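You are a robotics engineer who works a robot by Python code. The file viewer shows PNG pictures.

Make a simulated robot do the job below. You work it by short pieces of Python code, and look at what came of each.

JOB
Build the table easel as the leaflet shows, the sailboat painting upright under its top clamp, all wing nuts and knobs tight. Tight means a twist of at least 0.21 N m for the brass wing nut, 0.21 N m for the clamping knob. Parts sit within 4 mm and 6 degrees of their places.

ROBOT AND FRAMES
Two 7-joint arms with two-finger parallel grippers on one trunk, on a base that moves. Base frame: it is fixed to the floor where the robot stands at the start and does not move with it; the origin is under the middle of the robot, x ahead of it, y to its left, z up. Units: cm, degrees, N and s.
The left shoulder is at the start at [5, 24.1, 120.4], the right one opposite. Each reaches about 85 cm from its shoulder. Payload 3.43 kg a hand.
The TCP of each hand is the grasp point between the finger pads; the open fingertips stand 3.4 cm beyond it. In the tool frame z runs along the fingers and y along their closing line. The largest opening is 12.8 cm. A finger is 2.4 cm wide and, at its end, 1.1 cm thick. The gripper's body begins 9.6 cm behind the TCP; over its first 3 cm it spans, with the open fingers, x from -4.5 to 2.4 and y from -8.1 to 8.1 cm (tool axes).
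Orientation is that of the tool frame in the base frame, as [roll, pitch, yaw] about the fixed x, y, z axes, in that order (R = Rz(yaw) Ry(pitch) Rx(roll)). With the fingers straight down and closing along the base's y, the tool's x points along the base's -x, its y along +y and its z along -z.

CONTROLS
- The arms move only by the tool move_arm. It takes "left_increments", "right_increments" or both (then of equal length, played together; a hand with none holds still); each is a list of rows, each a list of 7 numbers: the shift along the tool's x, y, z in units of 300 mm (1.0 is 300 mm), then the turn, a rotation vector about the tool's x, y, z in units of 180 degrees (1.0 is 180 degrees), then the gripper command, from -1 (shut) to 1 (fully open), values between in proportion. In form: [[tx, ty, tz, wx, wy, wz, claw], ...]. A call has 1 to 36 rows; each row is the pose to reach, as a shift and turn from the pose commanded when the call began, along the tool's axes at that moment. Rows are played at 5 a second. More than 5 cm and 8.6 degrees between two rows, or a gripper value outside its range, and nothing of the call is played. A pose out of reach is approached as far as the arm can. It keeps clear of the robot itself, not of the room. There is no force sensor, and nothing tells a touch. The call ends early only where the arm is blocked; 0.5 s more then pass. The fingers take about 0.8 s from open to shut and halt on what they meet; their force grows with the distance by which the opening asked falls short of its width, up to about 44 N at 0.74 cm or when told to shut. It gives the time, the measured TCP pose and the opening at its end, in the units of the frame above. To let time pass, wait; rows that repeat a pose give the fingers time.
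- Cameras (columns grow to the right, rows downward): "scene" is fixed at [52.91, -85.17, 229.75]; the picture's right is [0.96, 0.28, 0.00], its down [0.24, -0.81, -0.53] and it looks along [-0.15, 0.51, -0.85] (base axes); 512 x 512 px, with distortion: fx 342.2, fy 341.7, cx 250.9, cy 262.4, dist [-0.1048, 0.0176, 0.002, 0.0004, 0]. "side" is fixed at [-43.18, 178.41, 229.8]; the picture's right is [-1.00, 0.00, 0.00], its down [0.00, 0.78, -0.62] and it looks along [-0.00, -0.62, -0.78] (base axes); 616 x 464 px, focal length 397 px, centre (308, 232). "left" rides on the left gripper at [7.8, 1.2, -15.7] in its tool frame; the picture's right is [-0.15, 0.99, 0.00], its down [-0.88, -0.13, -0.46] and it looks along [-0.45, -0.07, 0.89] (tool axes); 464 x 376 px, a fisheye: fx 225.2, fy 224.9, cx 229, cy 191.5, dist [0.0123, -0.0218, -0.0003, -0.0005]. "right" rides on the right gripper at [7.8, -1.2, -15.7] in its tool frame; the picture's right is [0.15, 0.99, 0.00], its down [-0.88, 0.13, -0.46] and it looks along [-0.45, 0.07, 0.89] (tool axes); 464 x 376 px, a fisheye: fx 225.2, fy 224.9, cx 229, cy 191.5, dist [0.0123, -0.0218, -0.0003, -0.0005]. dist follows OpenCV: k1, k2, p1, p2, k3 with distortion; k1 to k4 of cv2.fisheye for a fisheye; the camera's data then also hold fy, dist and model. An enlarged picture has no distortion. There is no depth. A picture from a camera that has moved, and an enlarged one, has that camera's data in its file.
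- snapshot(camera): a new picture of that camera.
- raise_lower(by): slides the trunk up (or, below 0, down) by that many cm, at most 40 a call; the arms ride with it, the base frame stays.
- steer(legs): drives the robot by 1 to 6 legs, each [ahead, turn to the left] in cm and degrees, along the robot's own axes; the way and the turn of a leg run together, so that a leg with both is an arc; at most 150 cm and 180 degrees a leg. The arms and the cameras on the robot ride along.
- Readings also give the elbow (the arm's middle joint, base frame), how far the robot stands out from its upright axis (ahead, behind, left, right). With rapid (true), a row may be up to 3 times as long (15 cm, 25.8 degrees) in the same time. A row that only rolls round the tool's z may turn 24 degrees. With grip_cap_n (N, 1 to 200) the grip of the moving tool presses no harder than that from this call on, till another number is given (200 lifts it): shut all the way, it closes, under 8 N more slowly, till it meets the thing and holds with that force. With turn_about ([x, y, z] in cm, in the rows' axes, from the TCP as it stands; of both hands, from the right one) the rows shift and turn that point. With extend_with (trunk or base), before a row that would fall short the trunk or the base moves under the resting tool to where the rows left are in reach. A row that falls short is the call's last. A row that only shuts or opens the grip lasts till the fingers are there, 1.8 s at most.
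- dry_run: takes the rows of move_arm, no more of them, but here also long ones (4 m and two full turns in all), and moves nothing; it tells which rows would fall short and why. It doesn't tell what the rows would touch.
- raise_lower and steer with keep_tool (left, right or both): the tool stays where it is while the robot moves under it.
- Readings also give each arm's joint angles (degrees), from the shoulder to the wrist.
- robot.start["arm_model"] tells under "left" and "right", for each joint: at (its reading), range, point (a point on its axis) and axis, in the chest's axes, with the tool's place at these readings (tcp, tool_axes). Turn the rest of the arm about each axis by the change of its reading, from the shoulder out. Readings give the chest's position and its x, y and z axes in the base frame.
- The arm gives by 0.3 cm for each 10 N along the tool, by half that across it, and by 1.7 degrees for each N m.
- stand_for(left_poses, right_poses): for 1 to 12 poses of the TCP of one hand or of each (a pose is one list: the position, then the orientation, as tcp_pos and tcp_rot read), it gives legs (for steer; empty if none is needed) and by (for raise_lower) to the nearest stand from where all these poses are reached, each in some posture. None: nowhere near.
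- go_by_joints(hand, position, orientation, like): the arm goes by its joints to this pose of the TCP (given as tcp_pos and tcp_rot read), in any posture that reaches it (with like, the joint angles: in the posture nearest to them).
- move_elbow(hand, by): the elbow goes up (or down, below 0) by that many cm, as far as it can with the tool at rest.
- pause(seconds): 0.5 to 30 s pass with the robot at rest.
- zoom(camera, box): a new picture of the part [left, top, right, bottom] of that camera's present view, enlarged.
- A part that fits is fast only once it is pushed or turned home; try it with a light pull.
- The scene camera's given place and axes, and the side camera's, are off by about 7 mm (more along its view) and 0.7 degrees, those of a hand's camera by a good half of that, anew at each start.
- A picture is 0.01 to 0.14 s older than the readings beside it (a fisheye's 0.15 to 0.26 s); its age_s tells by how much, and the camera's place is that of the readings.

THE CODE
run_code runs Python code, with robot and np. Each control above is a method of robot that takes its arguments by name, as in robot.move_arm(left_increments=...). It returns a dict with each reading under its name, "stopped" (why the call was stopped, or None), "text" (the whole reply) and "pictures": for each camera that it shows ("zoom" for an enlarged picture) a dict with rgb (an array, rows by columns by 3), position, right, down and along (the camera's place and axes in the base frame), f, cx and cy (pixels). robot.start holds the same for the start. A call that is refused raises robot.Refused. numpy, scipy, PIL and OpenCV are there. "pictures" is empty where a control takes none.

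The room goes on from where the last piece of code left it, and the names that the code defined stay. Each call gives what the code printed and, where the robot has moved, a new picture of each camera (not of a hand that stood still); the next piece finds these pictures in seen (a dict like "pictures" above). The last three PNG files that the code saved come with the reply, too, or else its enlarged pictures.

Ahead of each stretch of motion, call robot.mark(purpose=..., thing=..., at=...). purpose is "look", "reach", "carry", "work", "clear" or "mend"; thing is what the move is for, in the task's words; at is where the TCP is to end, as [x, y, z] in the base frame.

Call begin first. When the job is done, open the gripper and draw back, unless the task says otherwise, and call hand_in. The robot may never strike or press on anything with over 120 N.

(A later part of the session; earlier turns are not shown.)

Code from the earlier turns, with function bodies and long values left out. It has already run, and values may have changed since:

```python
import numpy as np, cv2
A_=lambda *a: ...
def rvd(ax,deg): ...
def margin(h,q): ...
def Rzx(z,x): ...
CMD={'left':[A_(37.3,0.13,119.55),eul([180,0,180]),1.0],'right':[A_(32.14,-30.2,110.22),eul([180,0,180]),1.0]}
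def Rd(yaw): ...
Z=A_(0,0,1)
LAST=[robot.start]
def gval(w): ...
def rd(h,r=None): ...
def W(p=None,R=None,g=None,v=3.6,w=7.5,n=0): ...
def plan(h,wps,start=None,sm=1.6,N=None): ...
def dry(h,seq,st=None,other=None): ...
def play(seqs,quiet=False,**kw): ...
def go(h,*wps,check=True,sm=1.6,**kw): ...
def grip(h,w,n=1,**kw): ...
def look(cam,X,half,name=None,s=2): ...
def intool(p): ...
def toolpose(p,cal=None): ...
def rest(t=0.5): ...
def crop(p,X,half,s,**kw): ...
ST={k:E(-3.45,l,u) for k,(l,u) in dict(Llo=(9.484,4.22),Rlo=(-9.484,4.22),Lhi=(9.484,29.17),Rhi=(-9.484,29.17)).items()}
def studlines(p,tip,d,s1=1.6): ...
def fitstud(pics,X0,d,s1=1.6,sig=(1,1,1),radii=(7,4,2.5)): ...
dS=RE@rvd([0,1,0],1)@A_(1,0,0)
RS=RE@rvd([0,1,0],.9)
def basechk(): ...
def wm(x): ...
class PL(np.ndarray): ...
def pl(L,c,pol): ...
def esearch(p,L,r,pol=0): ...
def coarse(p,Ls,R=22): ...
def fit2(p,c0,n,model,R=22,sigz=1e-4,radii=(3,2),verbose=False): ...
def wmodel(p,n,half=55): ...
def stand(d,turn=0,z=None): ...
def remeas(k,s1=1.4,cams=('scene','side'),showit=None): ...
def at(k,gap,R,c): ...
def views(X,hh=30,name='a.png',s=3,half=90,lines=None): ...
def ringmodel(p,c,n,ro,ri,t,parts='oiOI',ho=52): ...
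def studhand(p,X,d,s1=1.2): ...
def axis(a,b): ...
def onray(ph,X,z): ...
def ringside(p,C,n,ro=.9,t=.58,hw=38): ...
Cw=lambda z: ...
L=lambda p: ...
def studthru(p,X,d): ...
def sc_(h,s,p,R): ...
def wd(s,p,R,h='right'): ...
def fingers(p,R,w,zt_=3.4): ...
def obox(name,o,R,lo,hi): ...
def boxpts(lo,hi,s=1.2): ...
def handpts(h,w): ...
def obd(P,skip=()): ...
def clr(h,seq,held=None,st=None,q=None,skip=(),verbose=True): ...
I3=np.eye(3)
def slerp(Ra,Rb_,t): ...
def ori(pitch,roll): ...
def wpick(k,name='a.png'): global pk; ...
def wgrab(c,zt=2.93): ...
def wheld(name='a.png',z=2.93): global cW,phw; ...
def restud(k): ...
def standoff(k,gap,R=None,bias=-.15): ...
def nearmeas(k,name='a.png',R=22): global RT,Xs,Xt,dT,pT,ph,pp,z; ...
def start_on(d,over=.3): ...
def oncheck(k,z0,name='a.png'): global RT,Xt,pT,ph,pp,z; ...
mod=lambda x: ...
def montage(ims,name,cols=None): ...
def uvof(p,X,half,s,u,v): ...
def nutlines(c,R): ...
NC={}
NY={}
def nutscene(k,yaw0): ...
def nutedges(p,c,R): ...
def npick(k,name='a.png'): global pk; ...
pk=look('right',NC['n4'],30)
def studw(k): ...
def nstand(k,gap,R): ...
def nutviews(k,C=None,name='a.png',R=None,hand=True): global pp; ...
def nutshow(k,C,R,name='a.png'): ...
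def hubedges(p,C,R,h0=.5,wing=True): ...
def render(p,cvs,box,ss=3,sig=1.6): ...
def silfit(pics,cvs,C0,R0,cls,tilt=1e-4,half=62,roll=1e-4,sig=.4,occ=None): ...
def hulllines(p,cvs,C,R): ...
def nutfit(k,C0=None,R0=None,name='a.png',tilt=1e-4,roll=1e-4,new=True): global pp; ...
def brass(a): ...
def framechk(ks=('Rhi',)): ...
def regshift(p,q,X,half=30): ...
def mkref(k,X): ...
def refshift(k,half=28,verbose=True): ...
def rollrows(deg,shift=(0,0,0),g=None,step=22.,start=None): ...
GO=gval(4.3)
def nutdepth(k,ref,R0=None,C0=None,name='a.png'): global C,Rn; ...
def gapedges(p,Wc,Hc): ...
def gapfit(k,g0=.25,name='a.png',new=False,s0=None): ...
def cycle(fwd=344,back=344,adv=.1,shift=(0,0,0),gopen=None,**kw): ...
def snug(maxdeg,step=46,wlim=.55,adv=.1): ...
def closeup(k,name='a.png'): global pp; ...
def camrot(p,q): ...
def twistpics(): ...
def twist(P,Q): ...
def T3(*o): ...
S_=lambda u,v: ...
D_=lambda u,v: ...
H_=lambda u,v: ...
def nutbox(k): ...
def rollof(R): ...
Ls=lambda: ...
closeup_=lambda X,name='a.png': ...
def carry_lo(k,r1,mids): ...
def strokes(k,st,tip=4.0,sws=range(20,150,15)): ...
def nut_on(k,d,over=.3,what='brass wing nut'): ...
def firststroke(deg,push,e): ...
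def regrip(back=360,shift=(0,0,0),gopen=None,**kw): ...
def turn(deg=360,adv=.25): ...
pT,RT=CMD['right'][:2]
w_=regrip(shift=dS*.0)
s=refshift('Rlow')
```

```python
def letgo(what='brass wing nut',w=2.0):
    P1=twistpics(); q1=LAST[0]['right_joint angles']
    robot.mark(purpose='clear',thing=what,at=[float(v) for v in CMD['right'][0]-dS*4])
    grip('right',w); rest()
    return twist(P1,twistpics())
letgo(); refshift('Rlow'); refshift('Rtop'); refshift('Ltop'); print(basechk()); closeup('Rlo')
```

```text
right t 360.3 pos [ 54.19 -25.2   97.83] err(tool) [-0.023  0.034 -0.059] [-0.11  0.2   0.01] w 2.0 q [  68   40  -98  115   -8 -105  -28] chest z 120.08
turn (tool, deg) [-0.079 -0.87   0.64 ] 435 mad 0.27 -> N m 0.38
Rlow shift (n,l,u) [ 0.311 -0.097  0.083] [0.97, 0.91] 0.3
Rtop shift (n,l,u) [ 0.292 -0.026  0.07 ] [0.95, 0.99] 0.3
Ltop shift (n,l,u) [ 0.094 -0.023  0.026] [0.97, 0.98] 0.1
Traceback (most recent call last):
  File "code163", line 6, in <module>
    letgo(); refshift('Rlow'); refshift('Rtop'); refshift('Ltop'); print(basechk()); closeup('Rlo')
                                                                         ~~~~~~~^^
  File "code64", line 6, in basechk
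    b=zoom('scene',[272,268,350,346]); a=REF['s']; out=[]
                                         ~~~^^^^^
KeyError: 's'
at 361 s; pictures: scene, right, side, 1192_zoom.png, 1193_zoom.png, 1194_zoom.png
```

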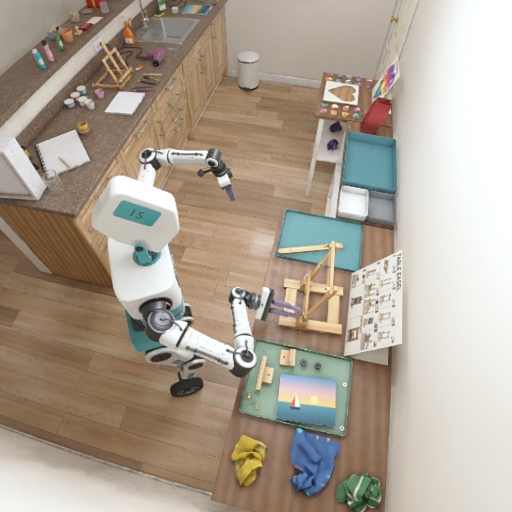

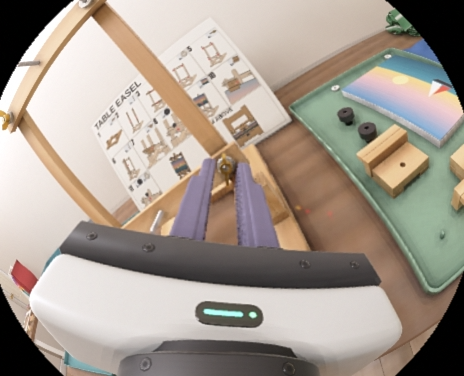

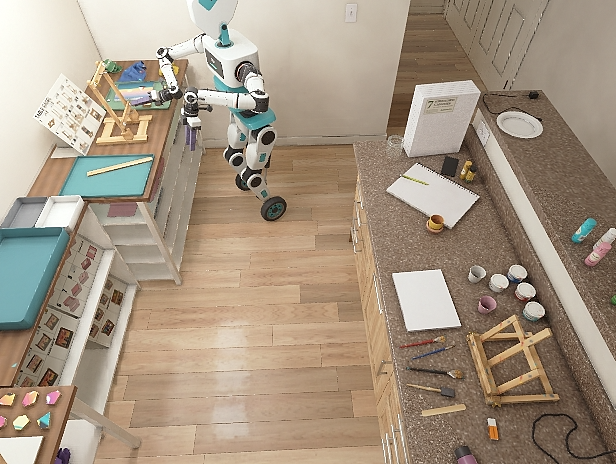

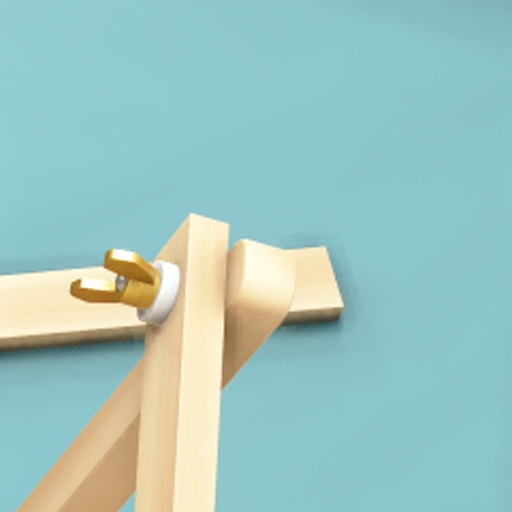

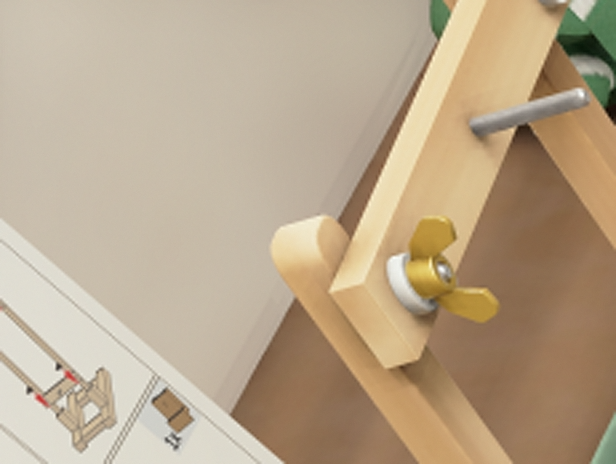

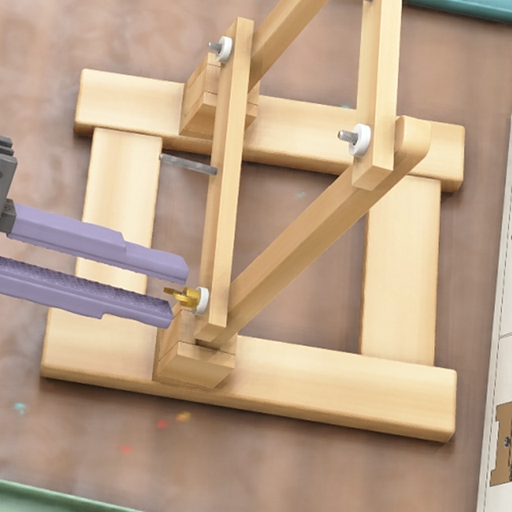

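```python
ST['Clo']=(ST['Llo']+ST['Rlo'])/2-dS*2.55+RS@A_(.2,0,0); ST['Chi']=(ST['Lhi']+ST['Rhi'])/2-dS*2.55+RS@A_(.2,0,0)
def studfree(k,s1,ims=None,tilt=False):
    pics=[look(c,ST[k]+dS*min(s1/2,1.2),{'scene':14,'side':12}[c]) for c in ('scene','side')]
    X=fitstud(pics,ST[k],dS,s1,radii=(12,7,4,2.5)); print(k,'moved',RS.T@(X-ST[k])); ST[k]=X
    if ims is not None: ims+=[crop(p,X+dS*min(s1/2,1.2),70,3.4,lines=studlines(p,X,dS,s1)) for p in pics]
ims=[]
ST['Rhi']=ST['Rhi']+RS@A_(.29,-.03,.07); ST['Llo']=ST['Llo']+RS@A_(.08,-.08,.02)
for k,s1 in (('Llo',.75),('Rhi',.75),('Clo',3.6),('Chi',3.6)): studfree(k,s1,ims)
ST['Rlo']=ST['Rlo']+RS@A_(.31,-.1,.08); ST['Lhi']=ST['Lhi']+RS@A_(.1,-.1,.03)
montage(ims,'a.png',4)
print({k:RS.T@(v-ST['Llo']) for k,v in ST.items()})
```

```text
Llo moved [ 0.034 -0.047  0.   ]
Rhi moved [ 0.014 -0.028 -0.002]
Clo moved [-0.048 -0.101 -0.048]
Chi moved [-0.057 -0.159 -0.058]
{'Llo': array([0., 0., 0.]), 'Rlo': array([  0.187, -18.881,   0.083]), 'Lhi': array([-0.159,  0.085, 24.958]), 'Rhi': array([  0.041, -18.803,  25.001]), 'Clo': array([-2.516, -9.428, -0.053]), 'Chi': array([-2.667, -9.439, 24.877])}
at 361 s; pictures: a.png
```

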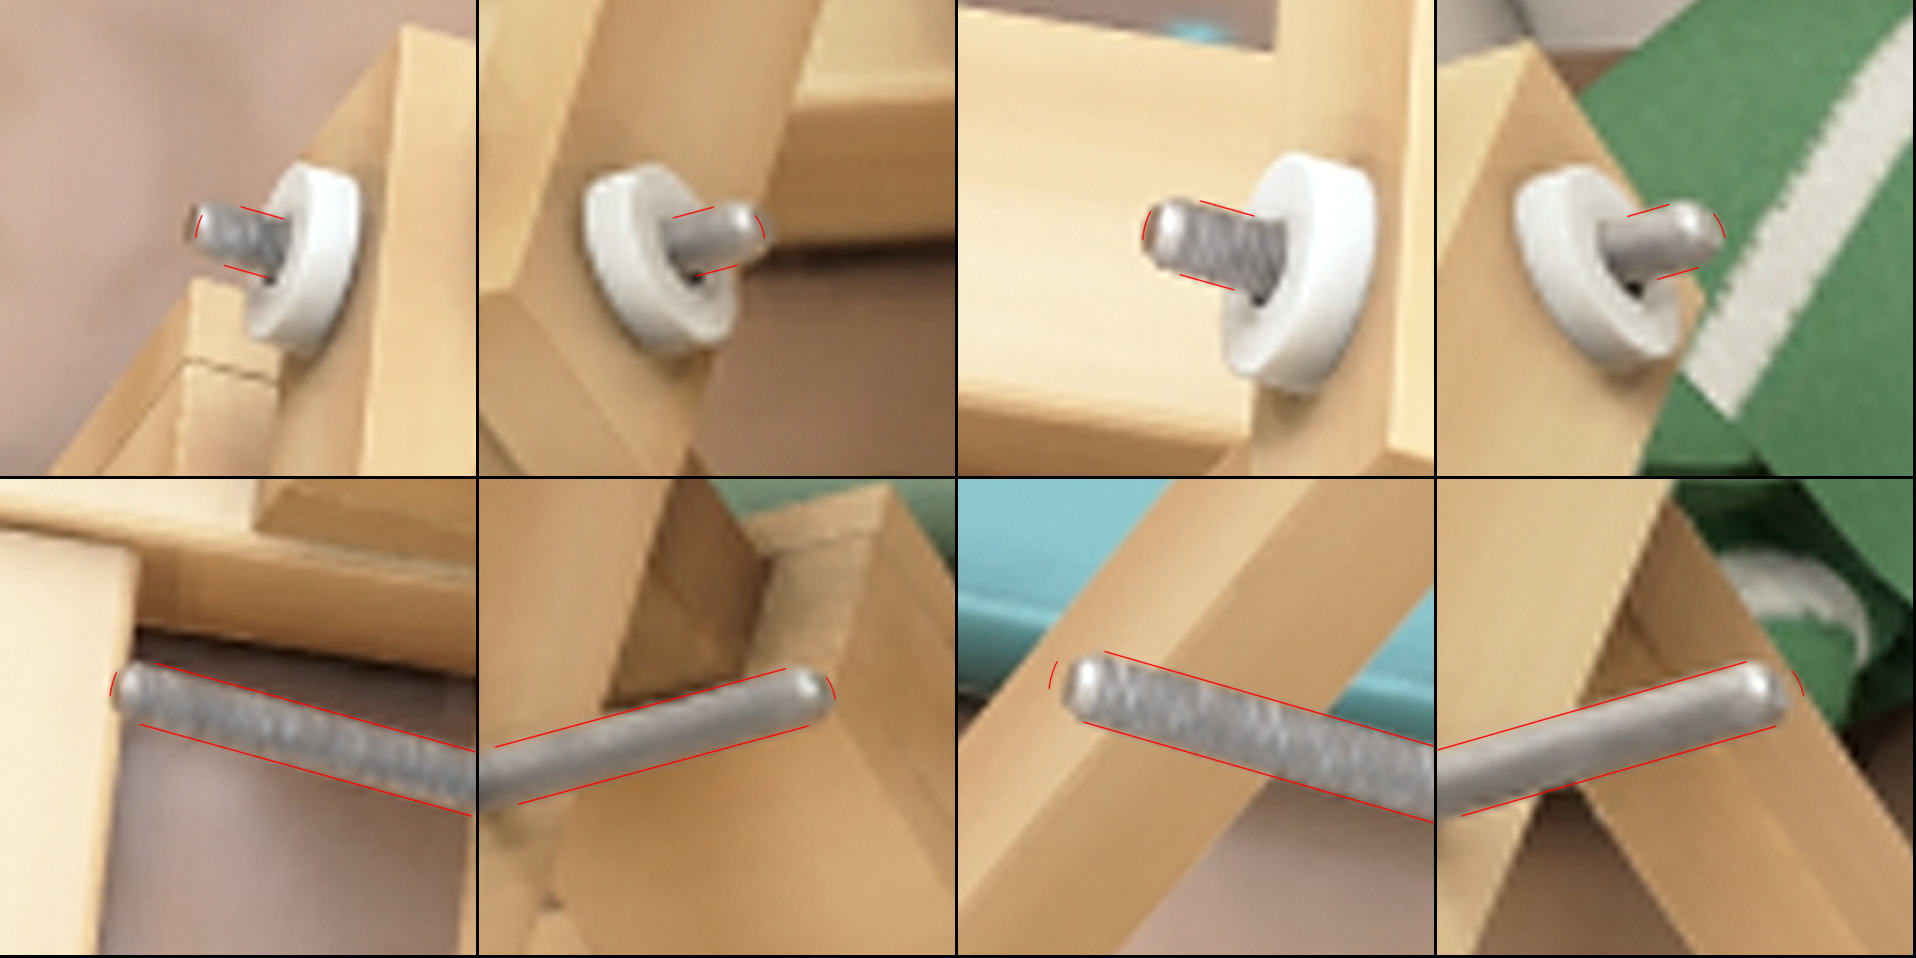

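```python
ST['Llo']=ST['Llo']-dS*.05; ST['Clo']+=dS*.05; ST['Chi']+=dS*.12
RS=rvd(Z,.6)@RS@rvd([0,1,0],-.2); dS=RS[:,0].copy(); uS=RS[:,2].copy(); Rb=Rzx(dS,-uS); nutbox('Rlo')
p0,R0,g0=CMD['right']; r0=rollof(R0); print(r0)
GN=gval(1.2); pw=NC['n2']+[0,0,6.6]; R2=Rd(NY['n2'])
wps=[W(p0-dS*3.5,v=2),W([48.5,-33,99],ori(.65,-125),w=8.3),W([46.5,-46,97],ori(.22,-107),g=GN,w=8.3),W(pw+[0,2.5,1.5],R2,w=8.3),W(pw,v=2)]
seq=plan('right',wps); seq=[(p,R,g0 if i<6 else GN) for i,(p,R,g) in enumerate(seq)]
t=dry('right',seq); print(t); tr,o=clr('right',seq)
if 'every row' in t and min(min(v[0] for v in r.values()) for r in o[3:])>1.5:
    robot.mark(purpose='reach',thing='brass wing nut',at=[float(pw[0]),float(pw[1]),89.85])
    play({'right':seq}); rest(); c=npick('n2'); print(LAST[0]['right_gripper_width'])
```

```text
-134.867662720572
every row is in reach
0 [ 53.6 -25.2  98. ] [  68   40  -99  116   -8 -106  -28] m 8 e0.0 fing 0.0 nutRlo;
1 [ 52.2 -25.4  98.3] [  68   39  -99  119   -8 -109  -28] m 5 e0.0 fing 1.5 nutRlo;
2 [ 50.8 -26.4  98.6] [  67   40  -97  123   -5 -111  -28] m 3 e0.0 fing 2.8 nutRlo;
3 [ 50.  -28.2  98.8] [  67   44  -92  128    2 -111  -28] m 3 e0.0 fing 3.6 nutRlo;
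4 [ 49.4 -30.3  98.9] [  67   49  -87  132   11 -109  -27] m 5 e0.0 fing 4.6 nutRlo;
5 [ 48.7 -32.4  98.9] [  66   54  -81  136   22 -107  -26] m 8 e0.0 
6 [ 48.2 -34.8  98.7] [  66   60  -76  138   32 -104  -25] m 6 e0.0 
7 [ 47.8 -37.5  98.3] [  66   66  -72  138   42 -100  -24] m 5 e0.0 
8 [ 47.4 -40.2  97.9] [ 65  73 -68 138  52 -96 -25] m 6 e0.0 fing 5.7 ledge;
9 [ 47.  -42.9  97.5] [ 65  80 -66 136  62 -91 -27] m 8 e0.0 fing 4.8 ledge;
10 [ 46.6 -45.8  97. ] [ 64  86 -65 133  70 -87 -31] m 10 e0.0 fing 4.5 ledge;
11 [ 46.3 -48.9  96.3] [ 63  91 -65 130  77 -84 -35] m 13 e0.0 fing 4.2 ledge;
12 [ 46.1 -52.2  95.6] [ 62  96 -66 127  83 -82 -40] m 17 e0.0 fing 3.5 ledge;
13 [ 45.9 -55.5  94.8] [ 61 100 -68 123  88 -80 -45] m 21 e0.0 fing 2.7 ledge;
14 [ 45.8 -58.   94. ] [ 60 103 -70 120  91 -79 -50] m 24 e0.0 fing 1.8 ledge;
15 [ 45.8 -59.5  93.2] [ 60 105 -72 119  91 -77 -52] m 25 e0.0 fing 1.0 ledge;
16 [ 45.8 -60.1  92.9] [ 59 105 -72 118  91 -76 -53] m 25 e0.0 fing 1.0 ledge;
at 361 s; pictures: scene, side
```

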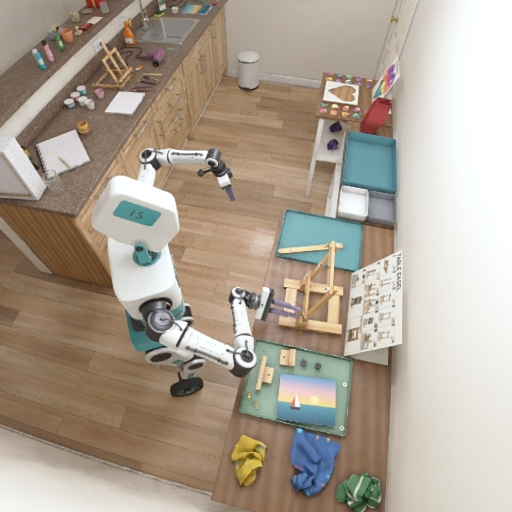

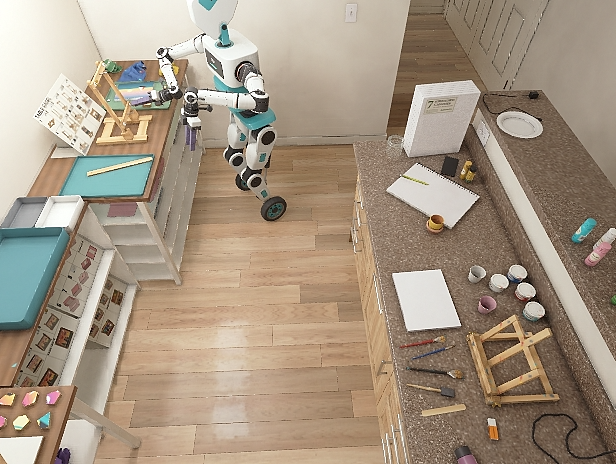

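```python
wps=[W(p0-dS*3.5,v=2),W([48.5,-33,99],ori(.65,-125),w=8.3),W([46.3,-46,97],ori(.22,-107),g=GN,w=8.3),W(pw+[0,1.5,2.2],R2,w=8.3),W(pw,v=2)]
seq=plan('right',wps); seq=[(p,R,g0 if i<6 else GN) for i,(p,R,g) in enumerate(seq)]
t=dry('right',seq); print(t)
if 'every row' in t:
    robot.mark(purpose='reach',thing='brass wing nut',at=[float(pw[0]),float(pw[1]),89.85])
    play({'right':seq}); rest(); c=npick('n2'); print(LAST[0]['right_gripper_width'])
```

```text
every row is in reach
right t 364.7 pos [ 45.83 -59.87  92.6 ] err(tool) [-0.181 -0.046  0.28 ] [0.2  0.1  0.41] w 1.22 q [ 60 105 -74 118  90 -76 -52] chest z 120.07
expected [0.101 0.02  6.46 ] seen [0.247 0.162 6.46 ] world [ 45.65  -60.039  86.087] [ 45.822 -60.057  86.28 ]
1.22
at 365 s; pictures: scene, right, side, a.png
```

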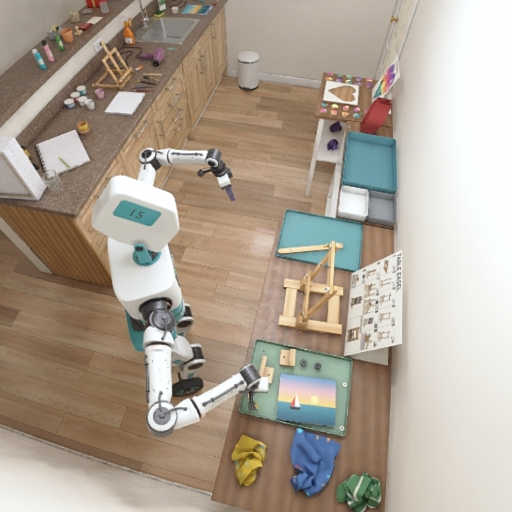

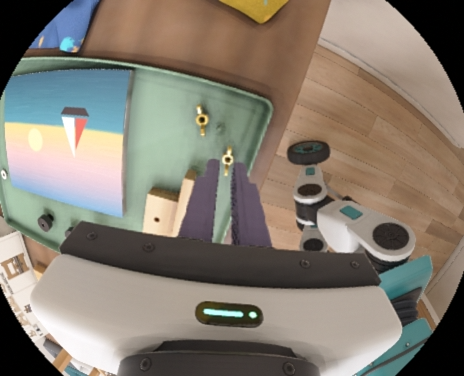

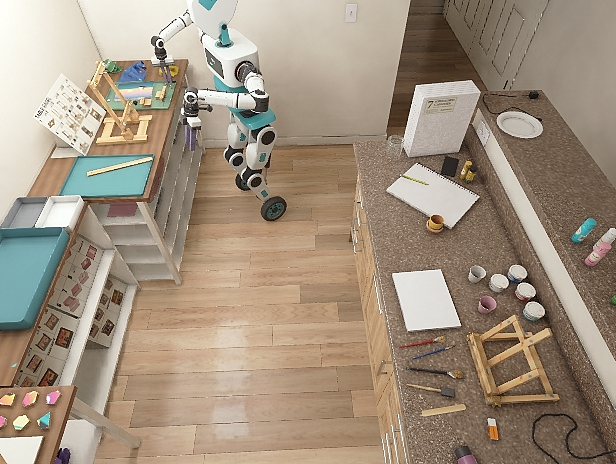

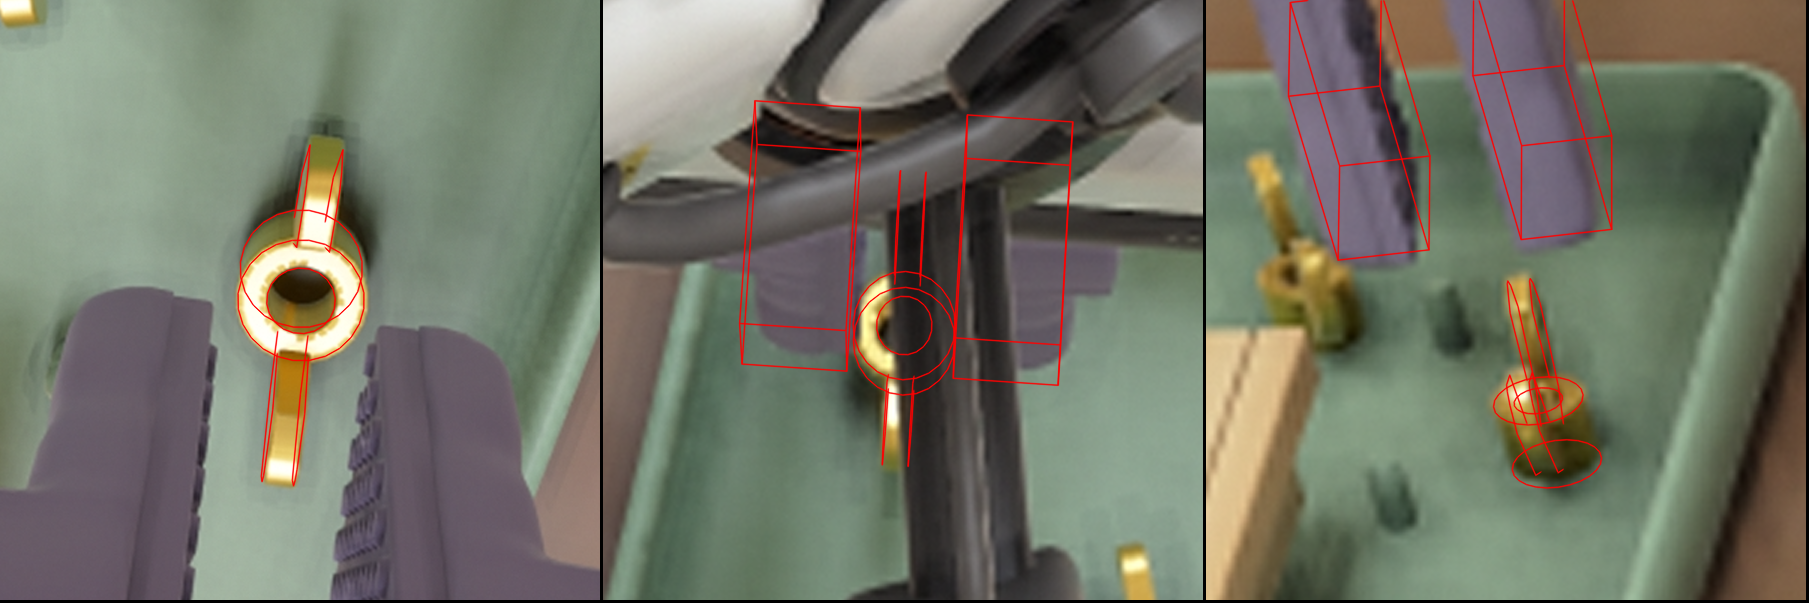

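```python
def ngrab(cx,cy,dz,k):
    pT,RT=CMD['right'][:2]
    go('right',W(pT+RT@A_(cx,cy,min(1.1,dz-1.4)),v=1.5),W(pT+RT@A_(cx,cy,dz),v=1),sm=1); rest()
    c=npick(k,'b.png'); return c
c=ngrab(.28,.16,2.7,'n2'); zz=(rd('right')[0][2]*.5+toolpose(pk)[0][2]*.25+CMD['right'][0][2]*.25)-86.28; print(zz)
if 3.47<zz<3.9 and abs(c[1])<.2:
    grip('right',0,grip_cap_n=18); rest(); closeup_(NC['n2']+[0,0,.5])
cN=onray(intool(pk),c,zz); cN[1]=0; print(cN)
```

```text
right t 366.2 pos [ 45.72 -60.14  89.99] err(tool) [-0.22  -0.043  0.19 ] [0.2  0.2  0.41] w 1.22 q [ 58 104 -77 117  88 -71 -52] chest z 120.07
expected [-0.159 -0.141  3.815] seen [-0.05   0.042  3.815] world [ 45.732 -60.078  86.264] [ 45.822 -60.057  86.28 ]
3.7898180715588694
right t 368.2 pos [ 45.72 -60.13  90.01] err(tool) [-0.229 -0.045  0.17 ] [0.2  0.2  0.41] w 0.25 q [ 58 104 -77 117  88 -71 -52] chest z 120.07
[-0.04  0.    3.79]
at 369 s; pictures: scene, right, side, b.png, a.png
```

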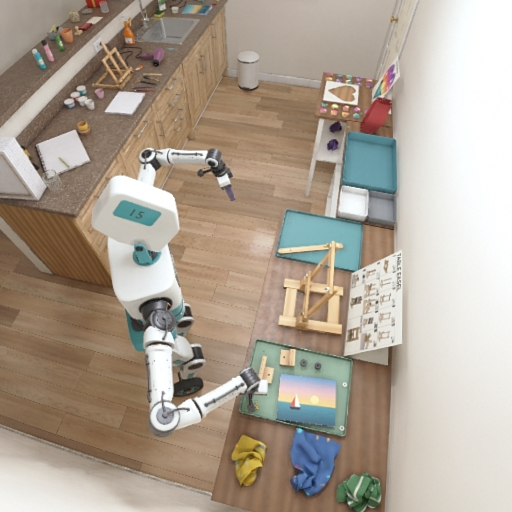

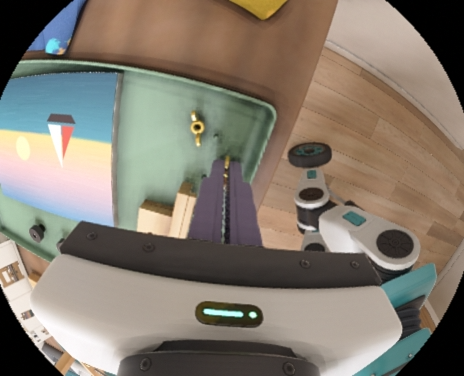

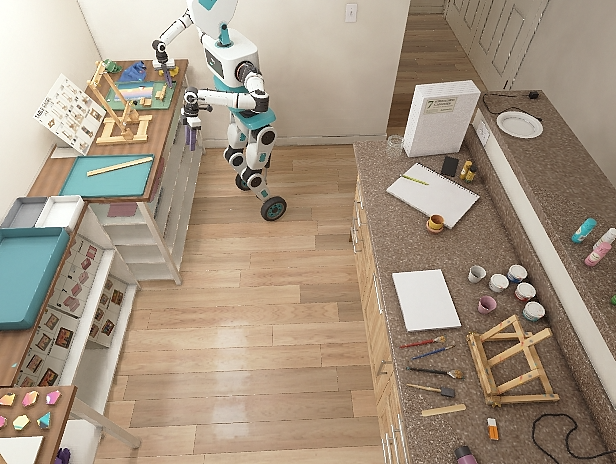

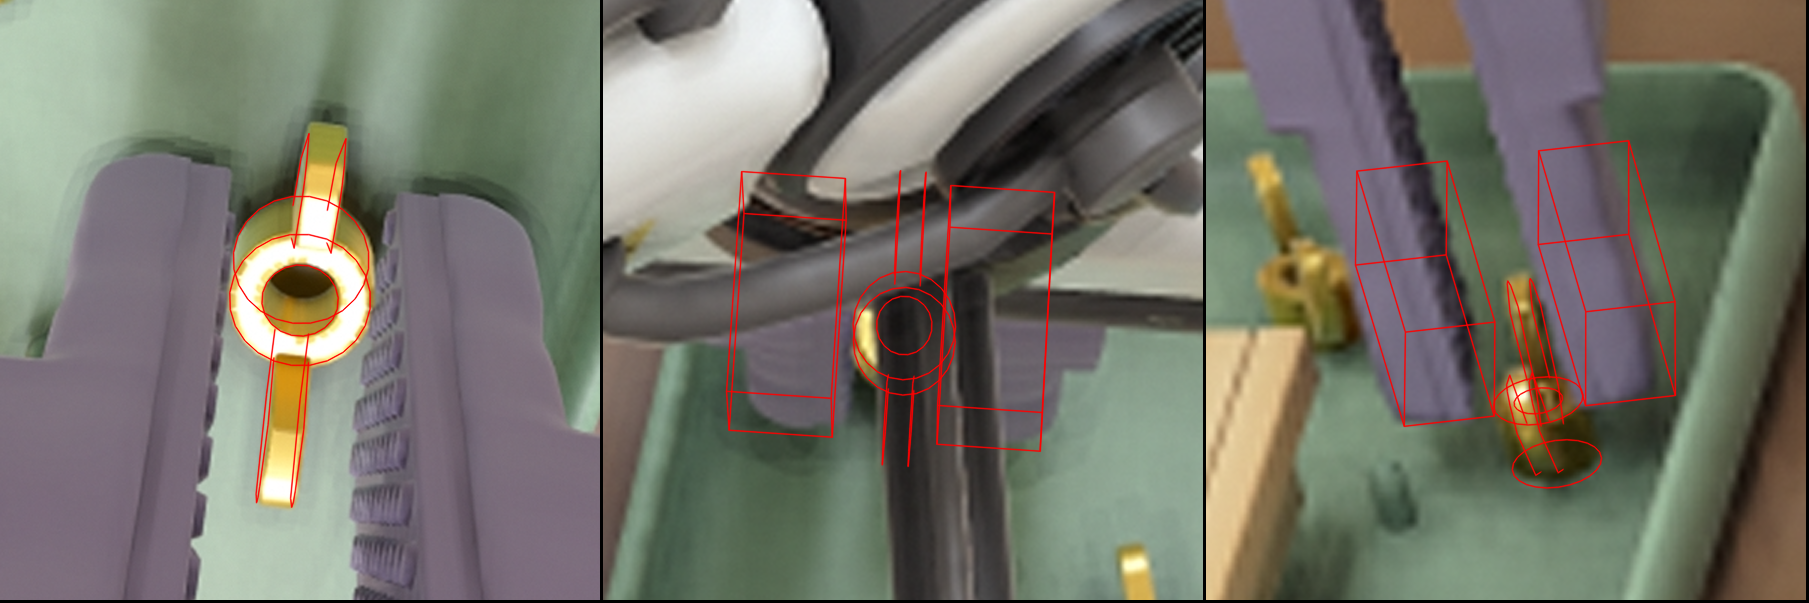

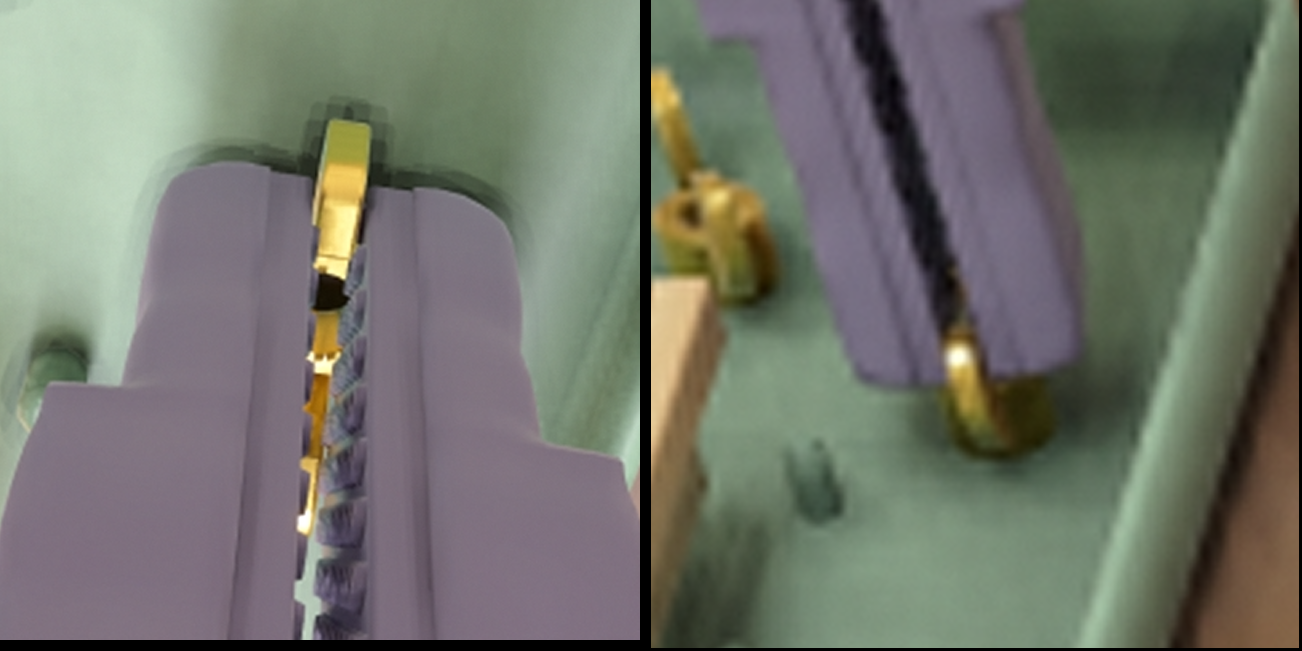

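```python
p0,R0,_=CMD['right']; NUTP=np.vstack(nutlines(cN,I3))
R1,p1,wps=carry_lo('Rhi',-255,[([48,-52,102],.15,-125),([51,-40,113],.5,-170),([53,-30,121],.85,-215)])
seq=plan('right',wps); t=dry('right',seq); print(t); tr,o=clr('right',seq,held=NUTP,verbose=False); print(np.round(tr[-1]),[int(margin('right',t_[:7]).min()) for t_ in tr],[round(min(v[0] for v in r.values()),1) for r in o])
mkref('Rtop',ST['Rhi']+RS@A_(3.2,0,2.6)); mkref('Ltop',ST['Lhi']+RS@A_(3.2,0,2.6)); mkref('Rlow',ST['Rlo']+RS@A_(2.5,-1.5,.5))
if 'every row' in t:
    robot.mark(purpose='carry',thing='brass wing nut',at=[float(v) for v in p1])
    play({'right':seq}); rest(); C,Rn,d,D=nutfit('Rhi')
```

```text
every row is in reach
[ 108.   44.  -95.  117.   27. -101. -163.    0.] [26, 25, 24, 21, 20, 18, 17, 15, 13, 10, 7, 5, 3, 1, 1, 1, 1, 1, 2, 3, 3, 4, 6, 8, 11, 10, 8] [np.float64(1.0), np.float64(1.3), np.float64(2.4), np.float64(3.8), np.float64(5.6), np.float64(7.5), np.float64(9.4), np.float64(11.1), np.float64(12.9), np.float64(14.7), np.float64(16.5), np.float64(16.7), np.float64(15.4), np.float64(14.1), np.float64(13.0), np.float64(11.9), np.float64(11.0), np.float64(9.5), np.float64(8.1), np.float64(6.7), np.float64(5.4), np.float64(4.4), np.float64(3.7), np.float64(2.8), np.float64(1.7), np.float64(0.7), np.float64(0.3)]
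right t 374.5 pos [ 58.33 -24.77 122.73] err(tool) [ 0.051  0.086 -0.046] [-0.31  0.11  0.15] w 0.25 q [ 115   43 -105  117   31  -98 -158] chest z 120.29
x [ 0.02  -0.01  -0.012] [-0.  0. -0.] stud - bore mouth: tool [-0.047 -0.014  0.551] (n,l,u) [ 0.551 -0.042 -0.025]
at 375 s; pictures: scene, right, side, a.png
```

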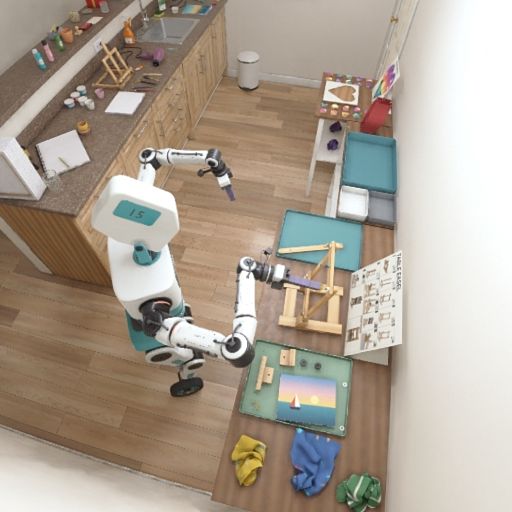

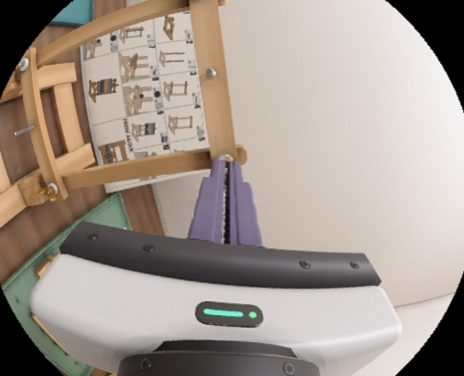

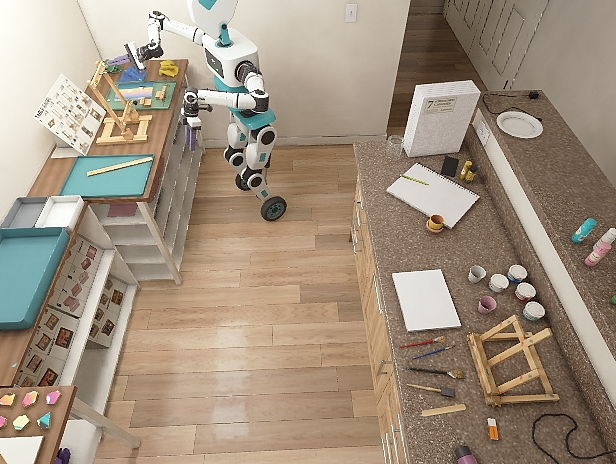

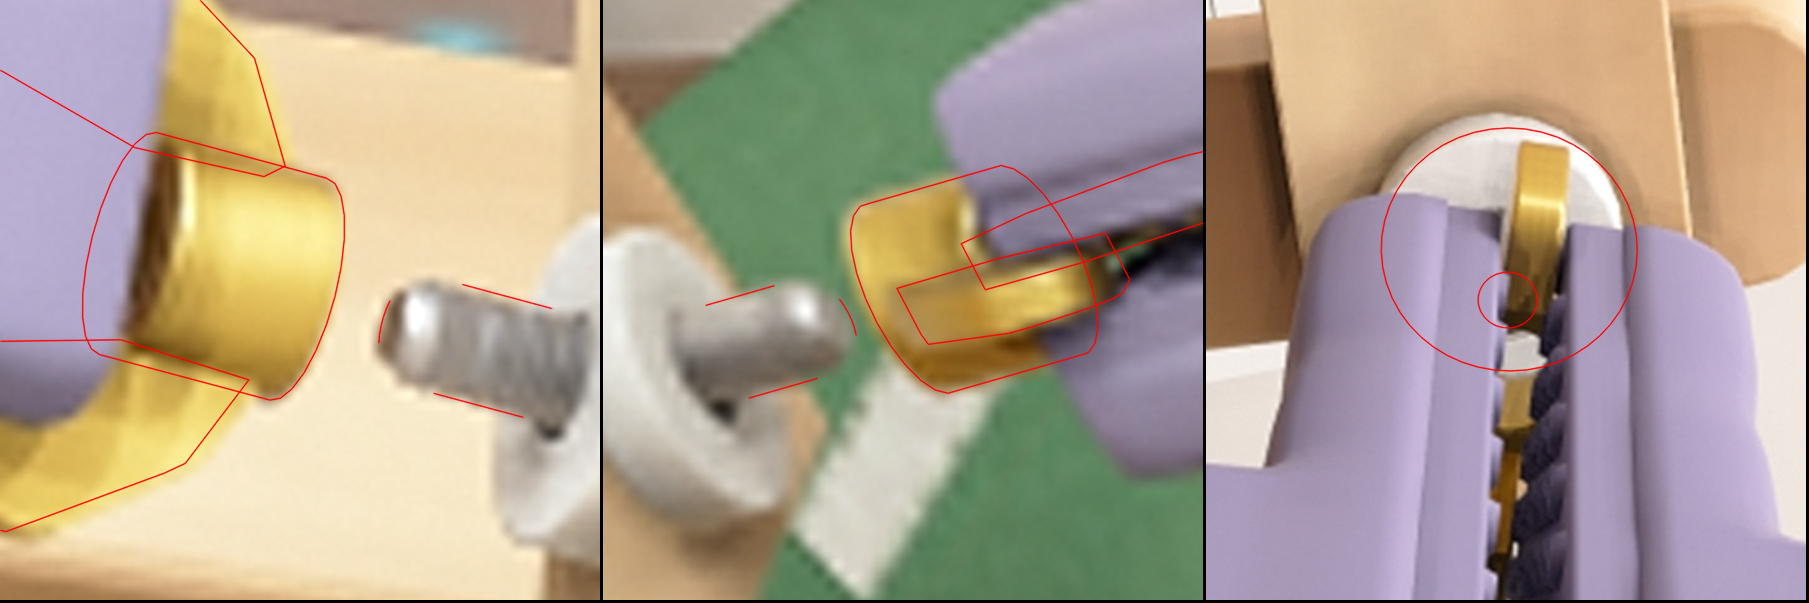

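```python
nut_on('Rhi',d,.42); C,Rn,d,D=nutfit('Rhi'); s=refshift('Rtop'); ov=-d[2]-s[0]; print('overlap',ov)
if s[0]<.12 and ov>.25:
    play({'right':firststroke(360,.64-ov,cN)}); rest(); s=refshift('Rtop'); x=gapfit('Rhi',.22,new=True,s0=s,name='b.png'); C,Rn,d,D=nutfit('Rhi',name='c.png'); print('overlap',-d[2]-s[0])
```

```text
right t 376.4 pos [ 59.18 -24.45 122.34] err(tool) [ 0.275 -0.142 -0.074] [-0.31  0.11  0.15] w 0.25 q [ 115   43 -105  115   30  -96 -158] chest z 120.37
x [ 0.068  0.06  -0.192] [-0.  0. -0.] stud - bore mouth: tool [-0.169  0.027 -0.242] (n,l,u) [-0.242 -0.17  -0.018]
Rtop shift (n,l,u) [0.25  0.019 0.014] [0.97, 0.98] 0.1
overlap -0.007857499806071366
at 377 s; pictures: scene, right, side, a.png
```

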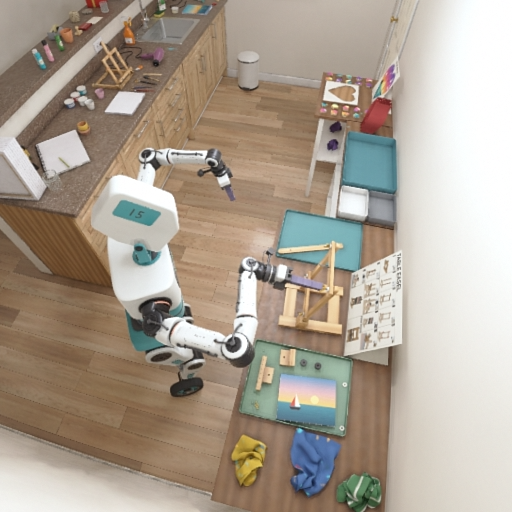

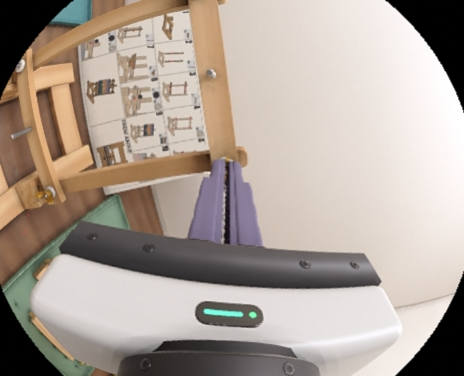

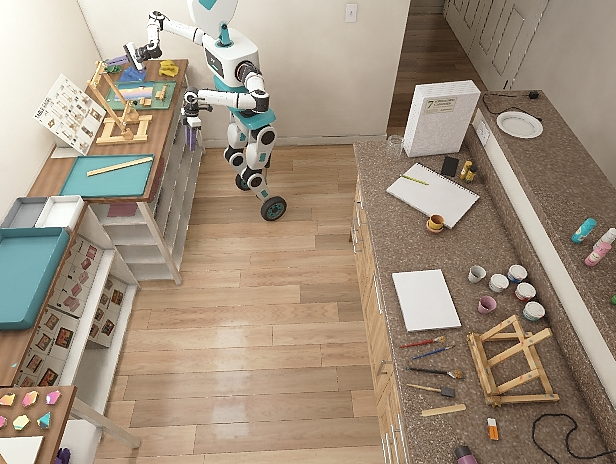

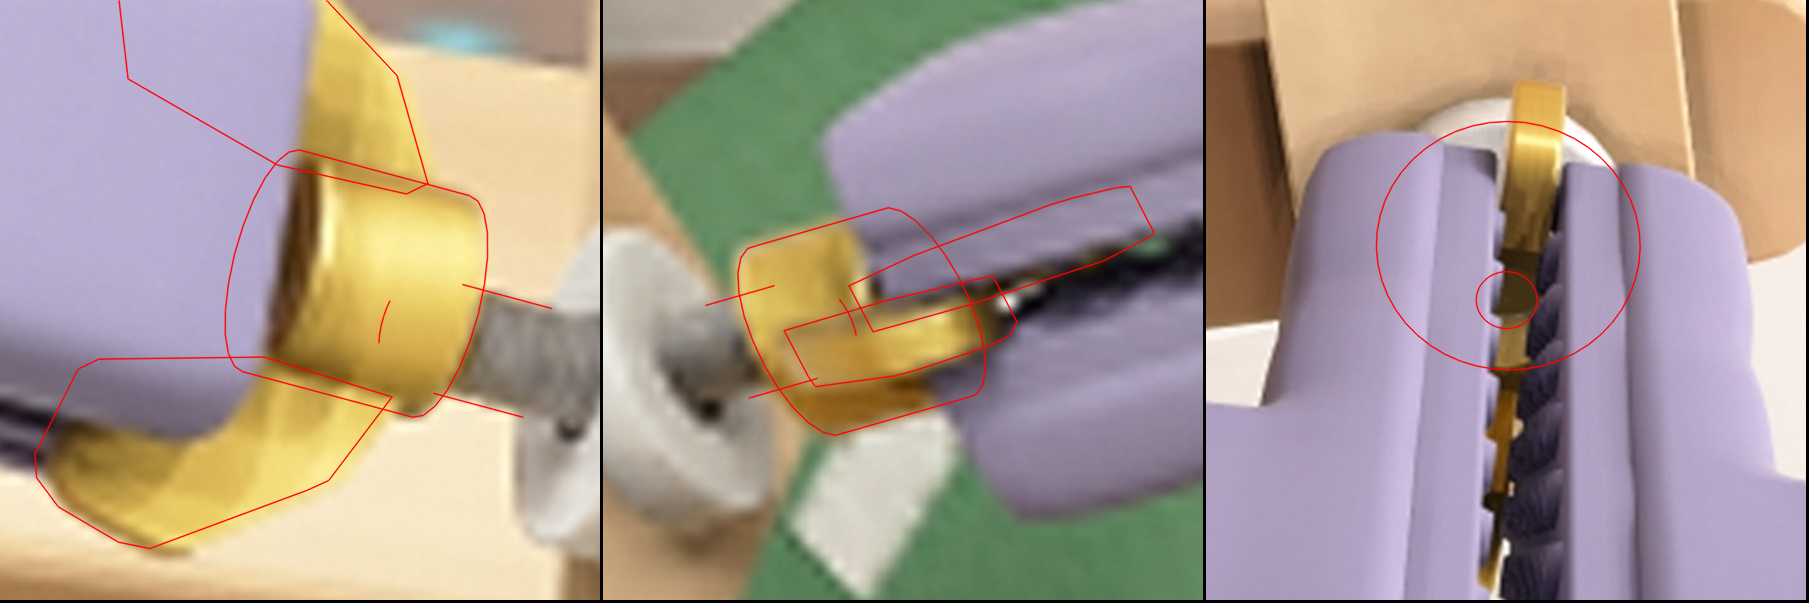

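```python
pT,RT=CMD['right'][:2]; lat=RS@A_(0,-.16,-.01)
robot.mark(purpose='mend',thing='brass wing nut',at=[float(v) for v in pT+lat+dS*.1])
go('right',W(pT-dS*.35+lat*.5,n=1),W(pT-dS*.35+lat,n=1),W(pT+lat+dS*.05,v=.2),sm=1); rest()
C,Rn,d,D=nutfit('Rhi'); s=refshift('Rtop'); ov=-d[2]-s[0]; print('overlap',ov)
```

```text
right t 378.1 pos [ 59.36 -24.78 122.39] err(tool) [ 0.119 -0.006  0.007] [-0.29  0.21  0.13] w 0.25 q [ 115   44 -105  116   30  -96 -158] chest z 120.25
x [ 0.035 -0.038 -0.079] [-0.  0. -0.] stud - bore mouth: tool [ 0.114  0.017 -0.444] (n,l,u) [-0.444  0.105  0.045]
Rtop shift (n,l,u) [ 0.034 -0.028  0.011] [0.96, 0.98] 0.1
overlap 0.4095562297474674
at 379 s; pictures: scene, side, a.png
```

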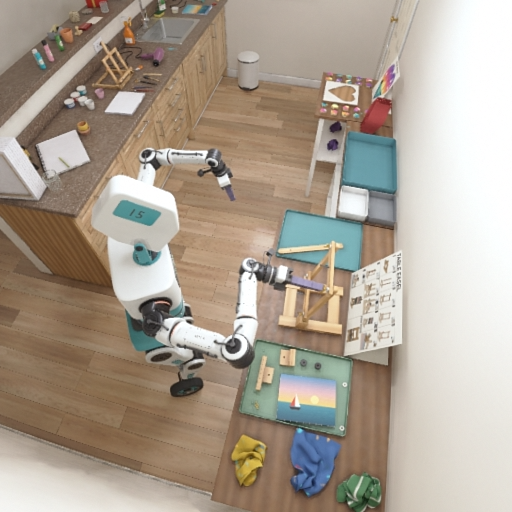

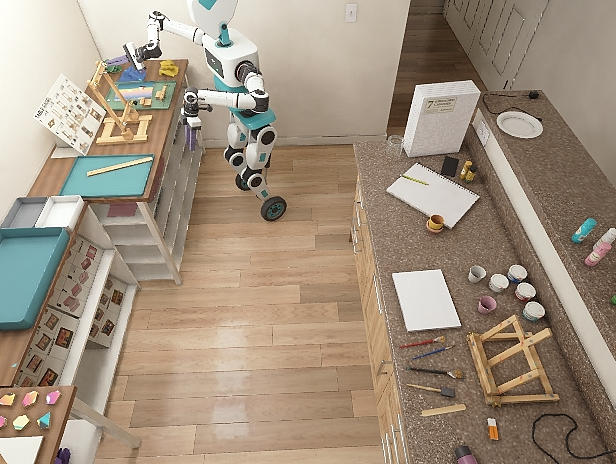

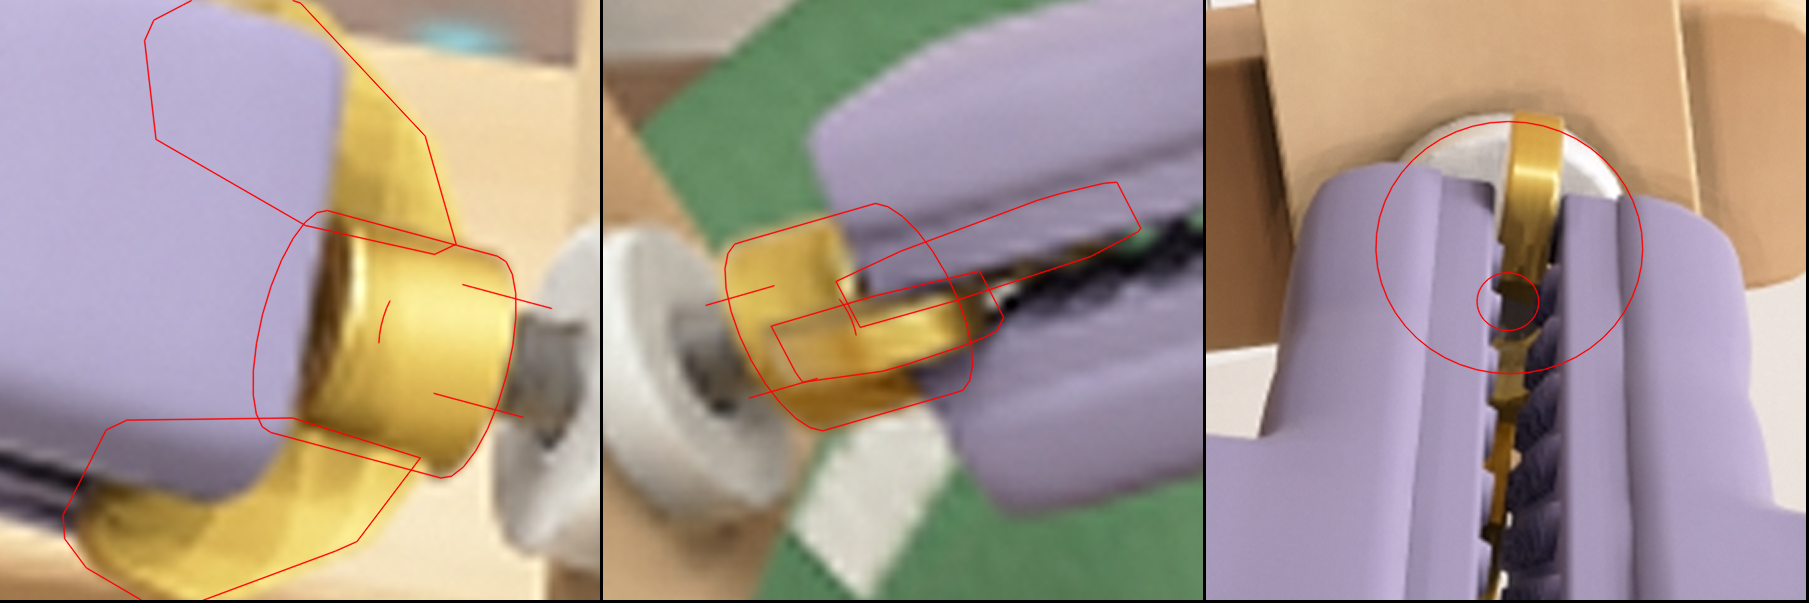

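```python
robot.mark(purpose='work',thing='brass wing nut',at=[float(v) for v in CMD['right'][0]+dS*.65])
seq=[(p+RS@A_(0,.06,.02),R,g) for p,R,g in firststroke(360,.2,cN)]
play({'right':seq}); rest(); s=refshift('Rtop'); x=gapfit('Rhi',.22,new=True,s0=s,name='b.png'); C,Rn,d,D=nutfit('Rhi'); print('overlap',-d[2]-s[0])
```

```text
right t 382.3 pos [ 59.67 -24.63 122.41] err(tool) [0.194 0.047 0.019] [-0.29 -0.24 -0.07] w 0.25 q [ 47   2 -16 115 -33 -94 127] chest z 120.27
Rtop shift (n,l,u) [ 0.029 -0.007  0.008] [0.97, 0.99] 0.2
washer [-0.028 -0.018 -0.037] gap 0.182
x [ 0.015 -0.033 -0.088] [-0.  0. -0.] stud - bore mouth: tool [ 0.03  -0.007 -0.738] (n,l,u) [-0.738  0.031  0.001]
overlap 0.7087712750698296
at 383 s; pictures: scene, right, side, b.png, a.png
```

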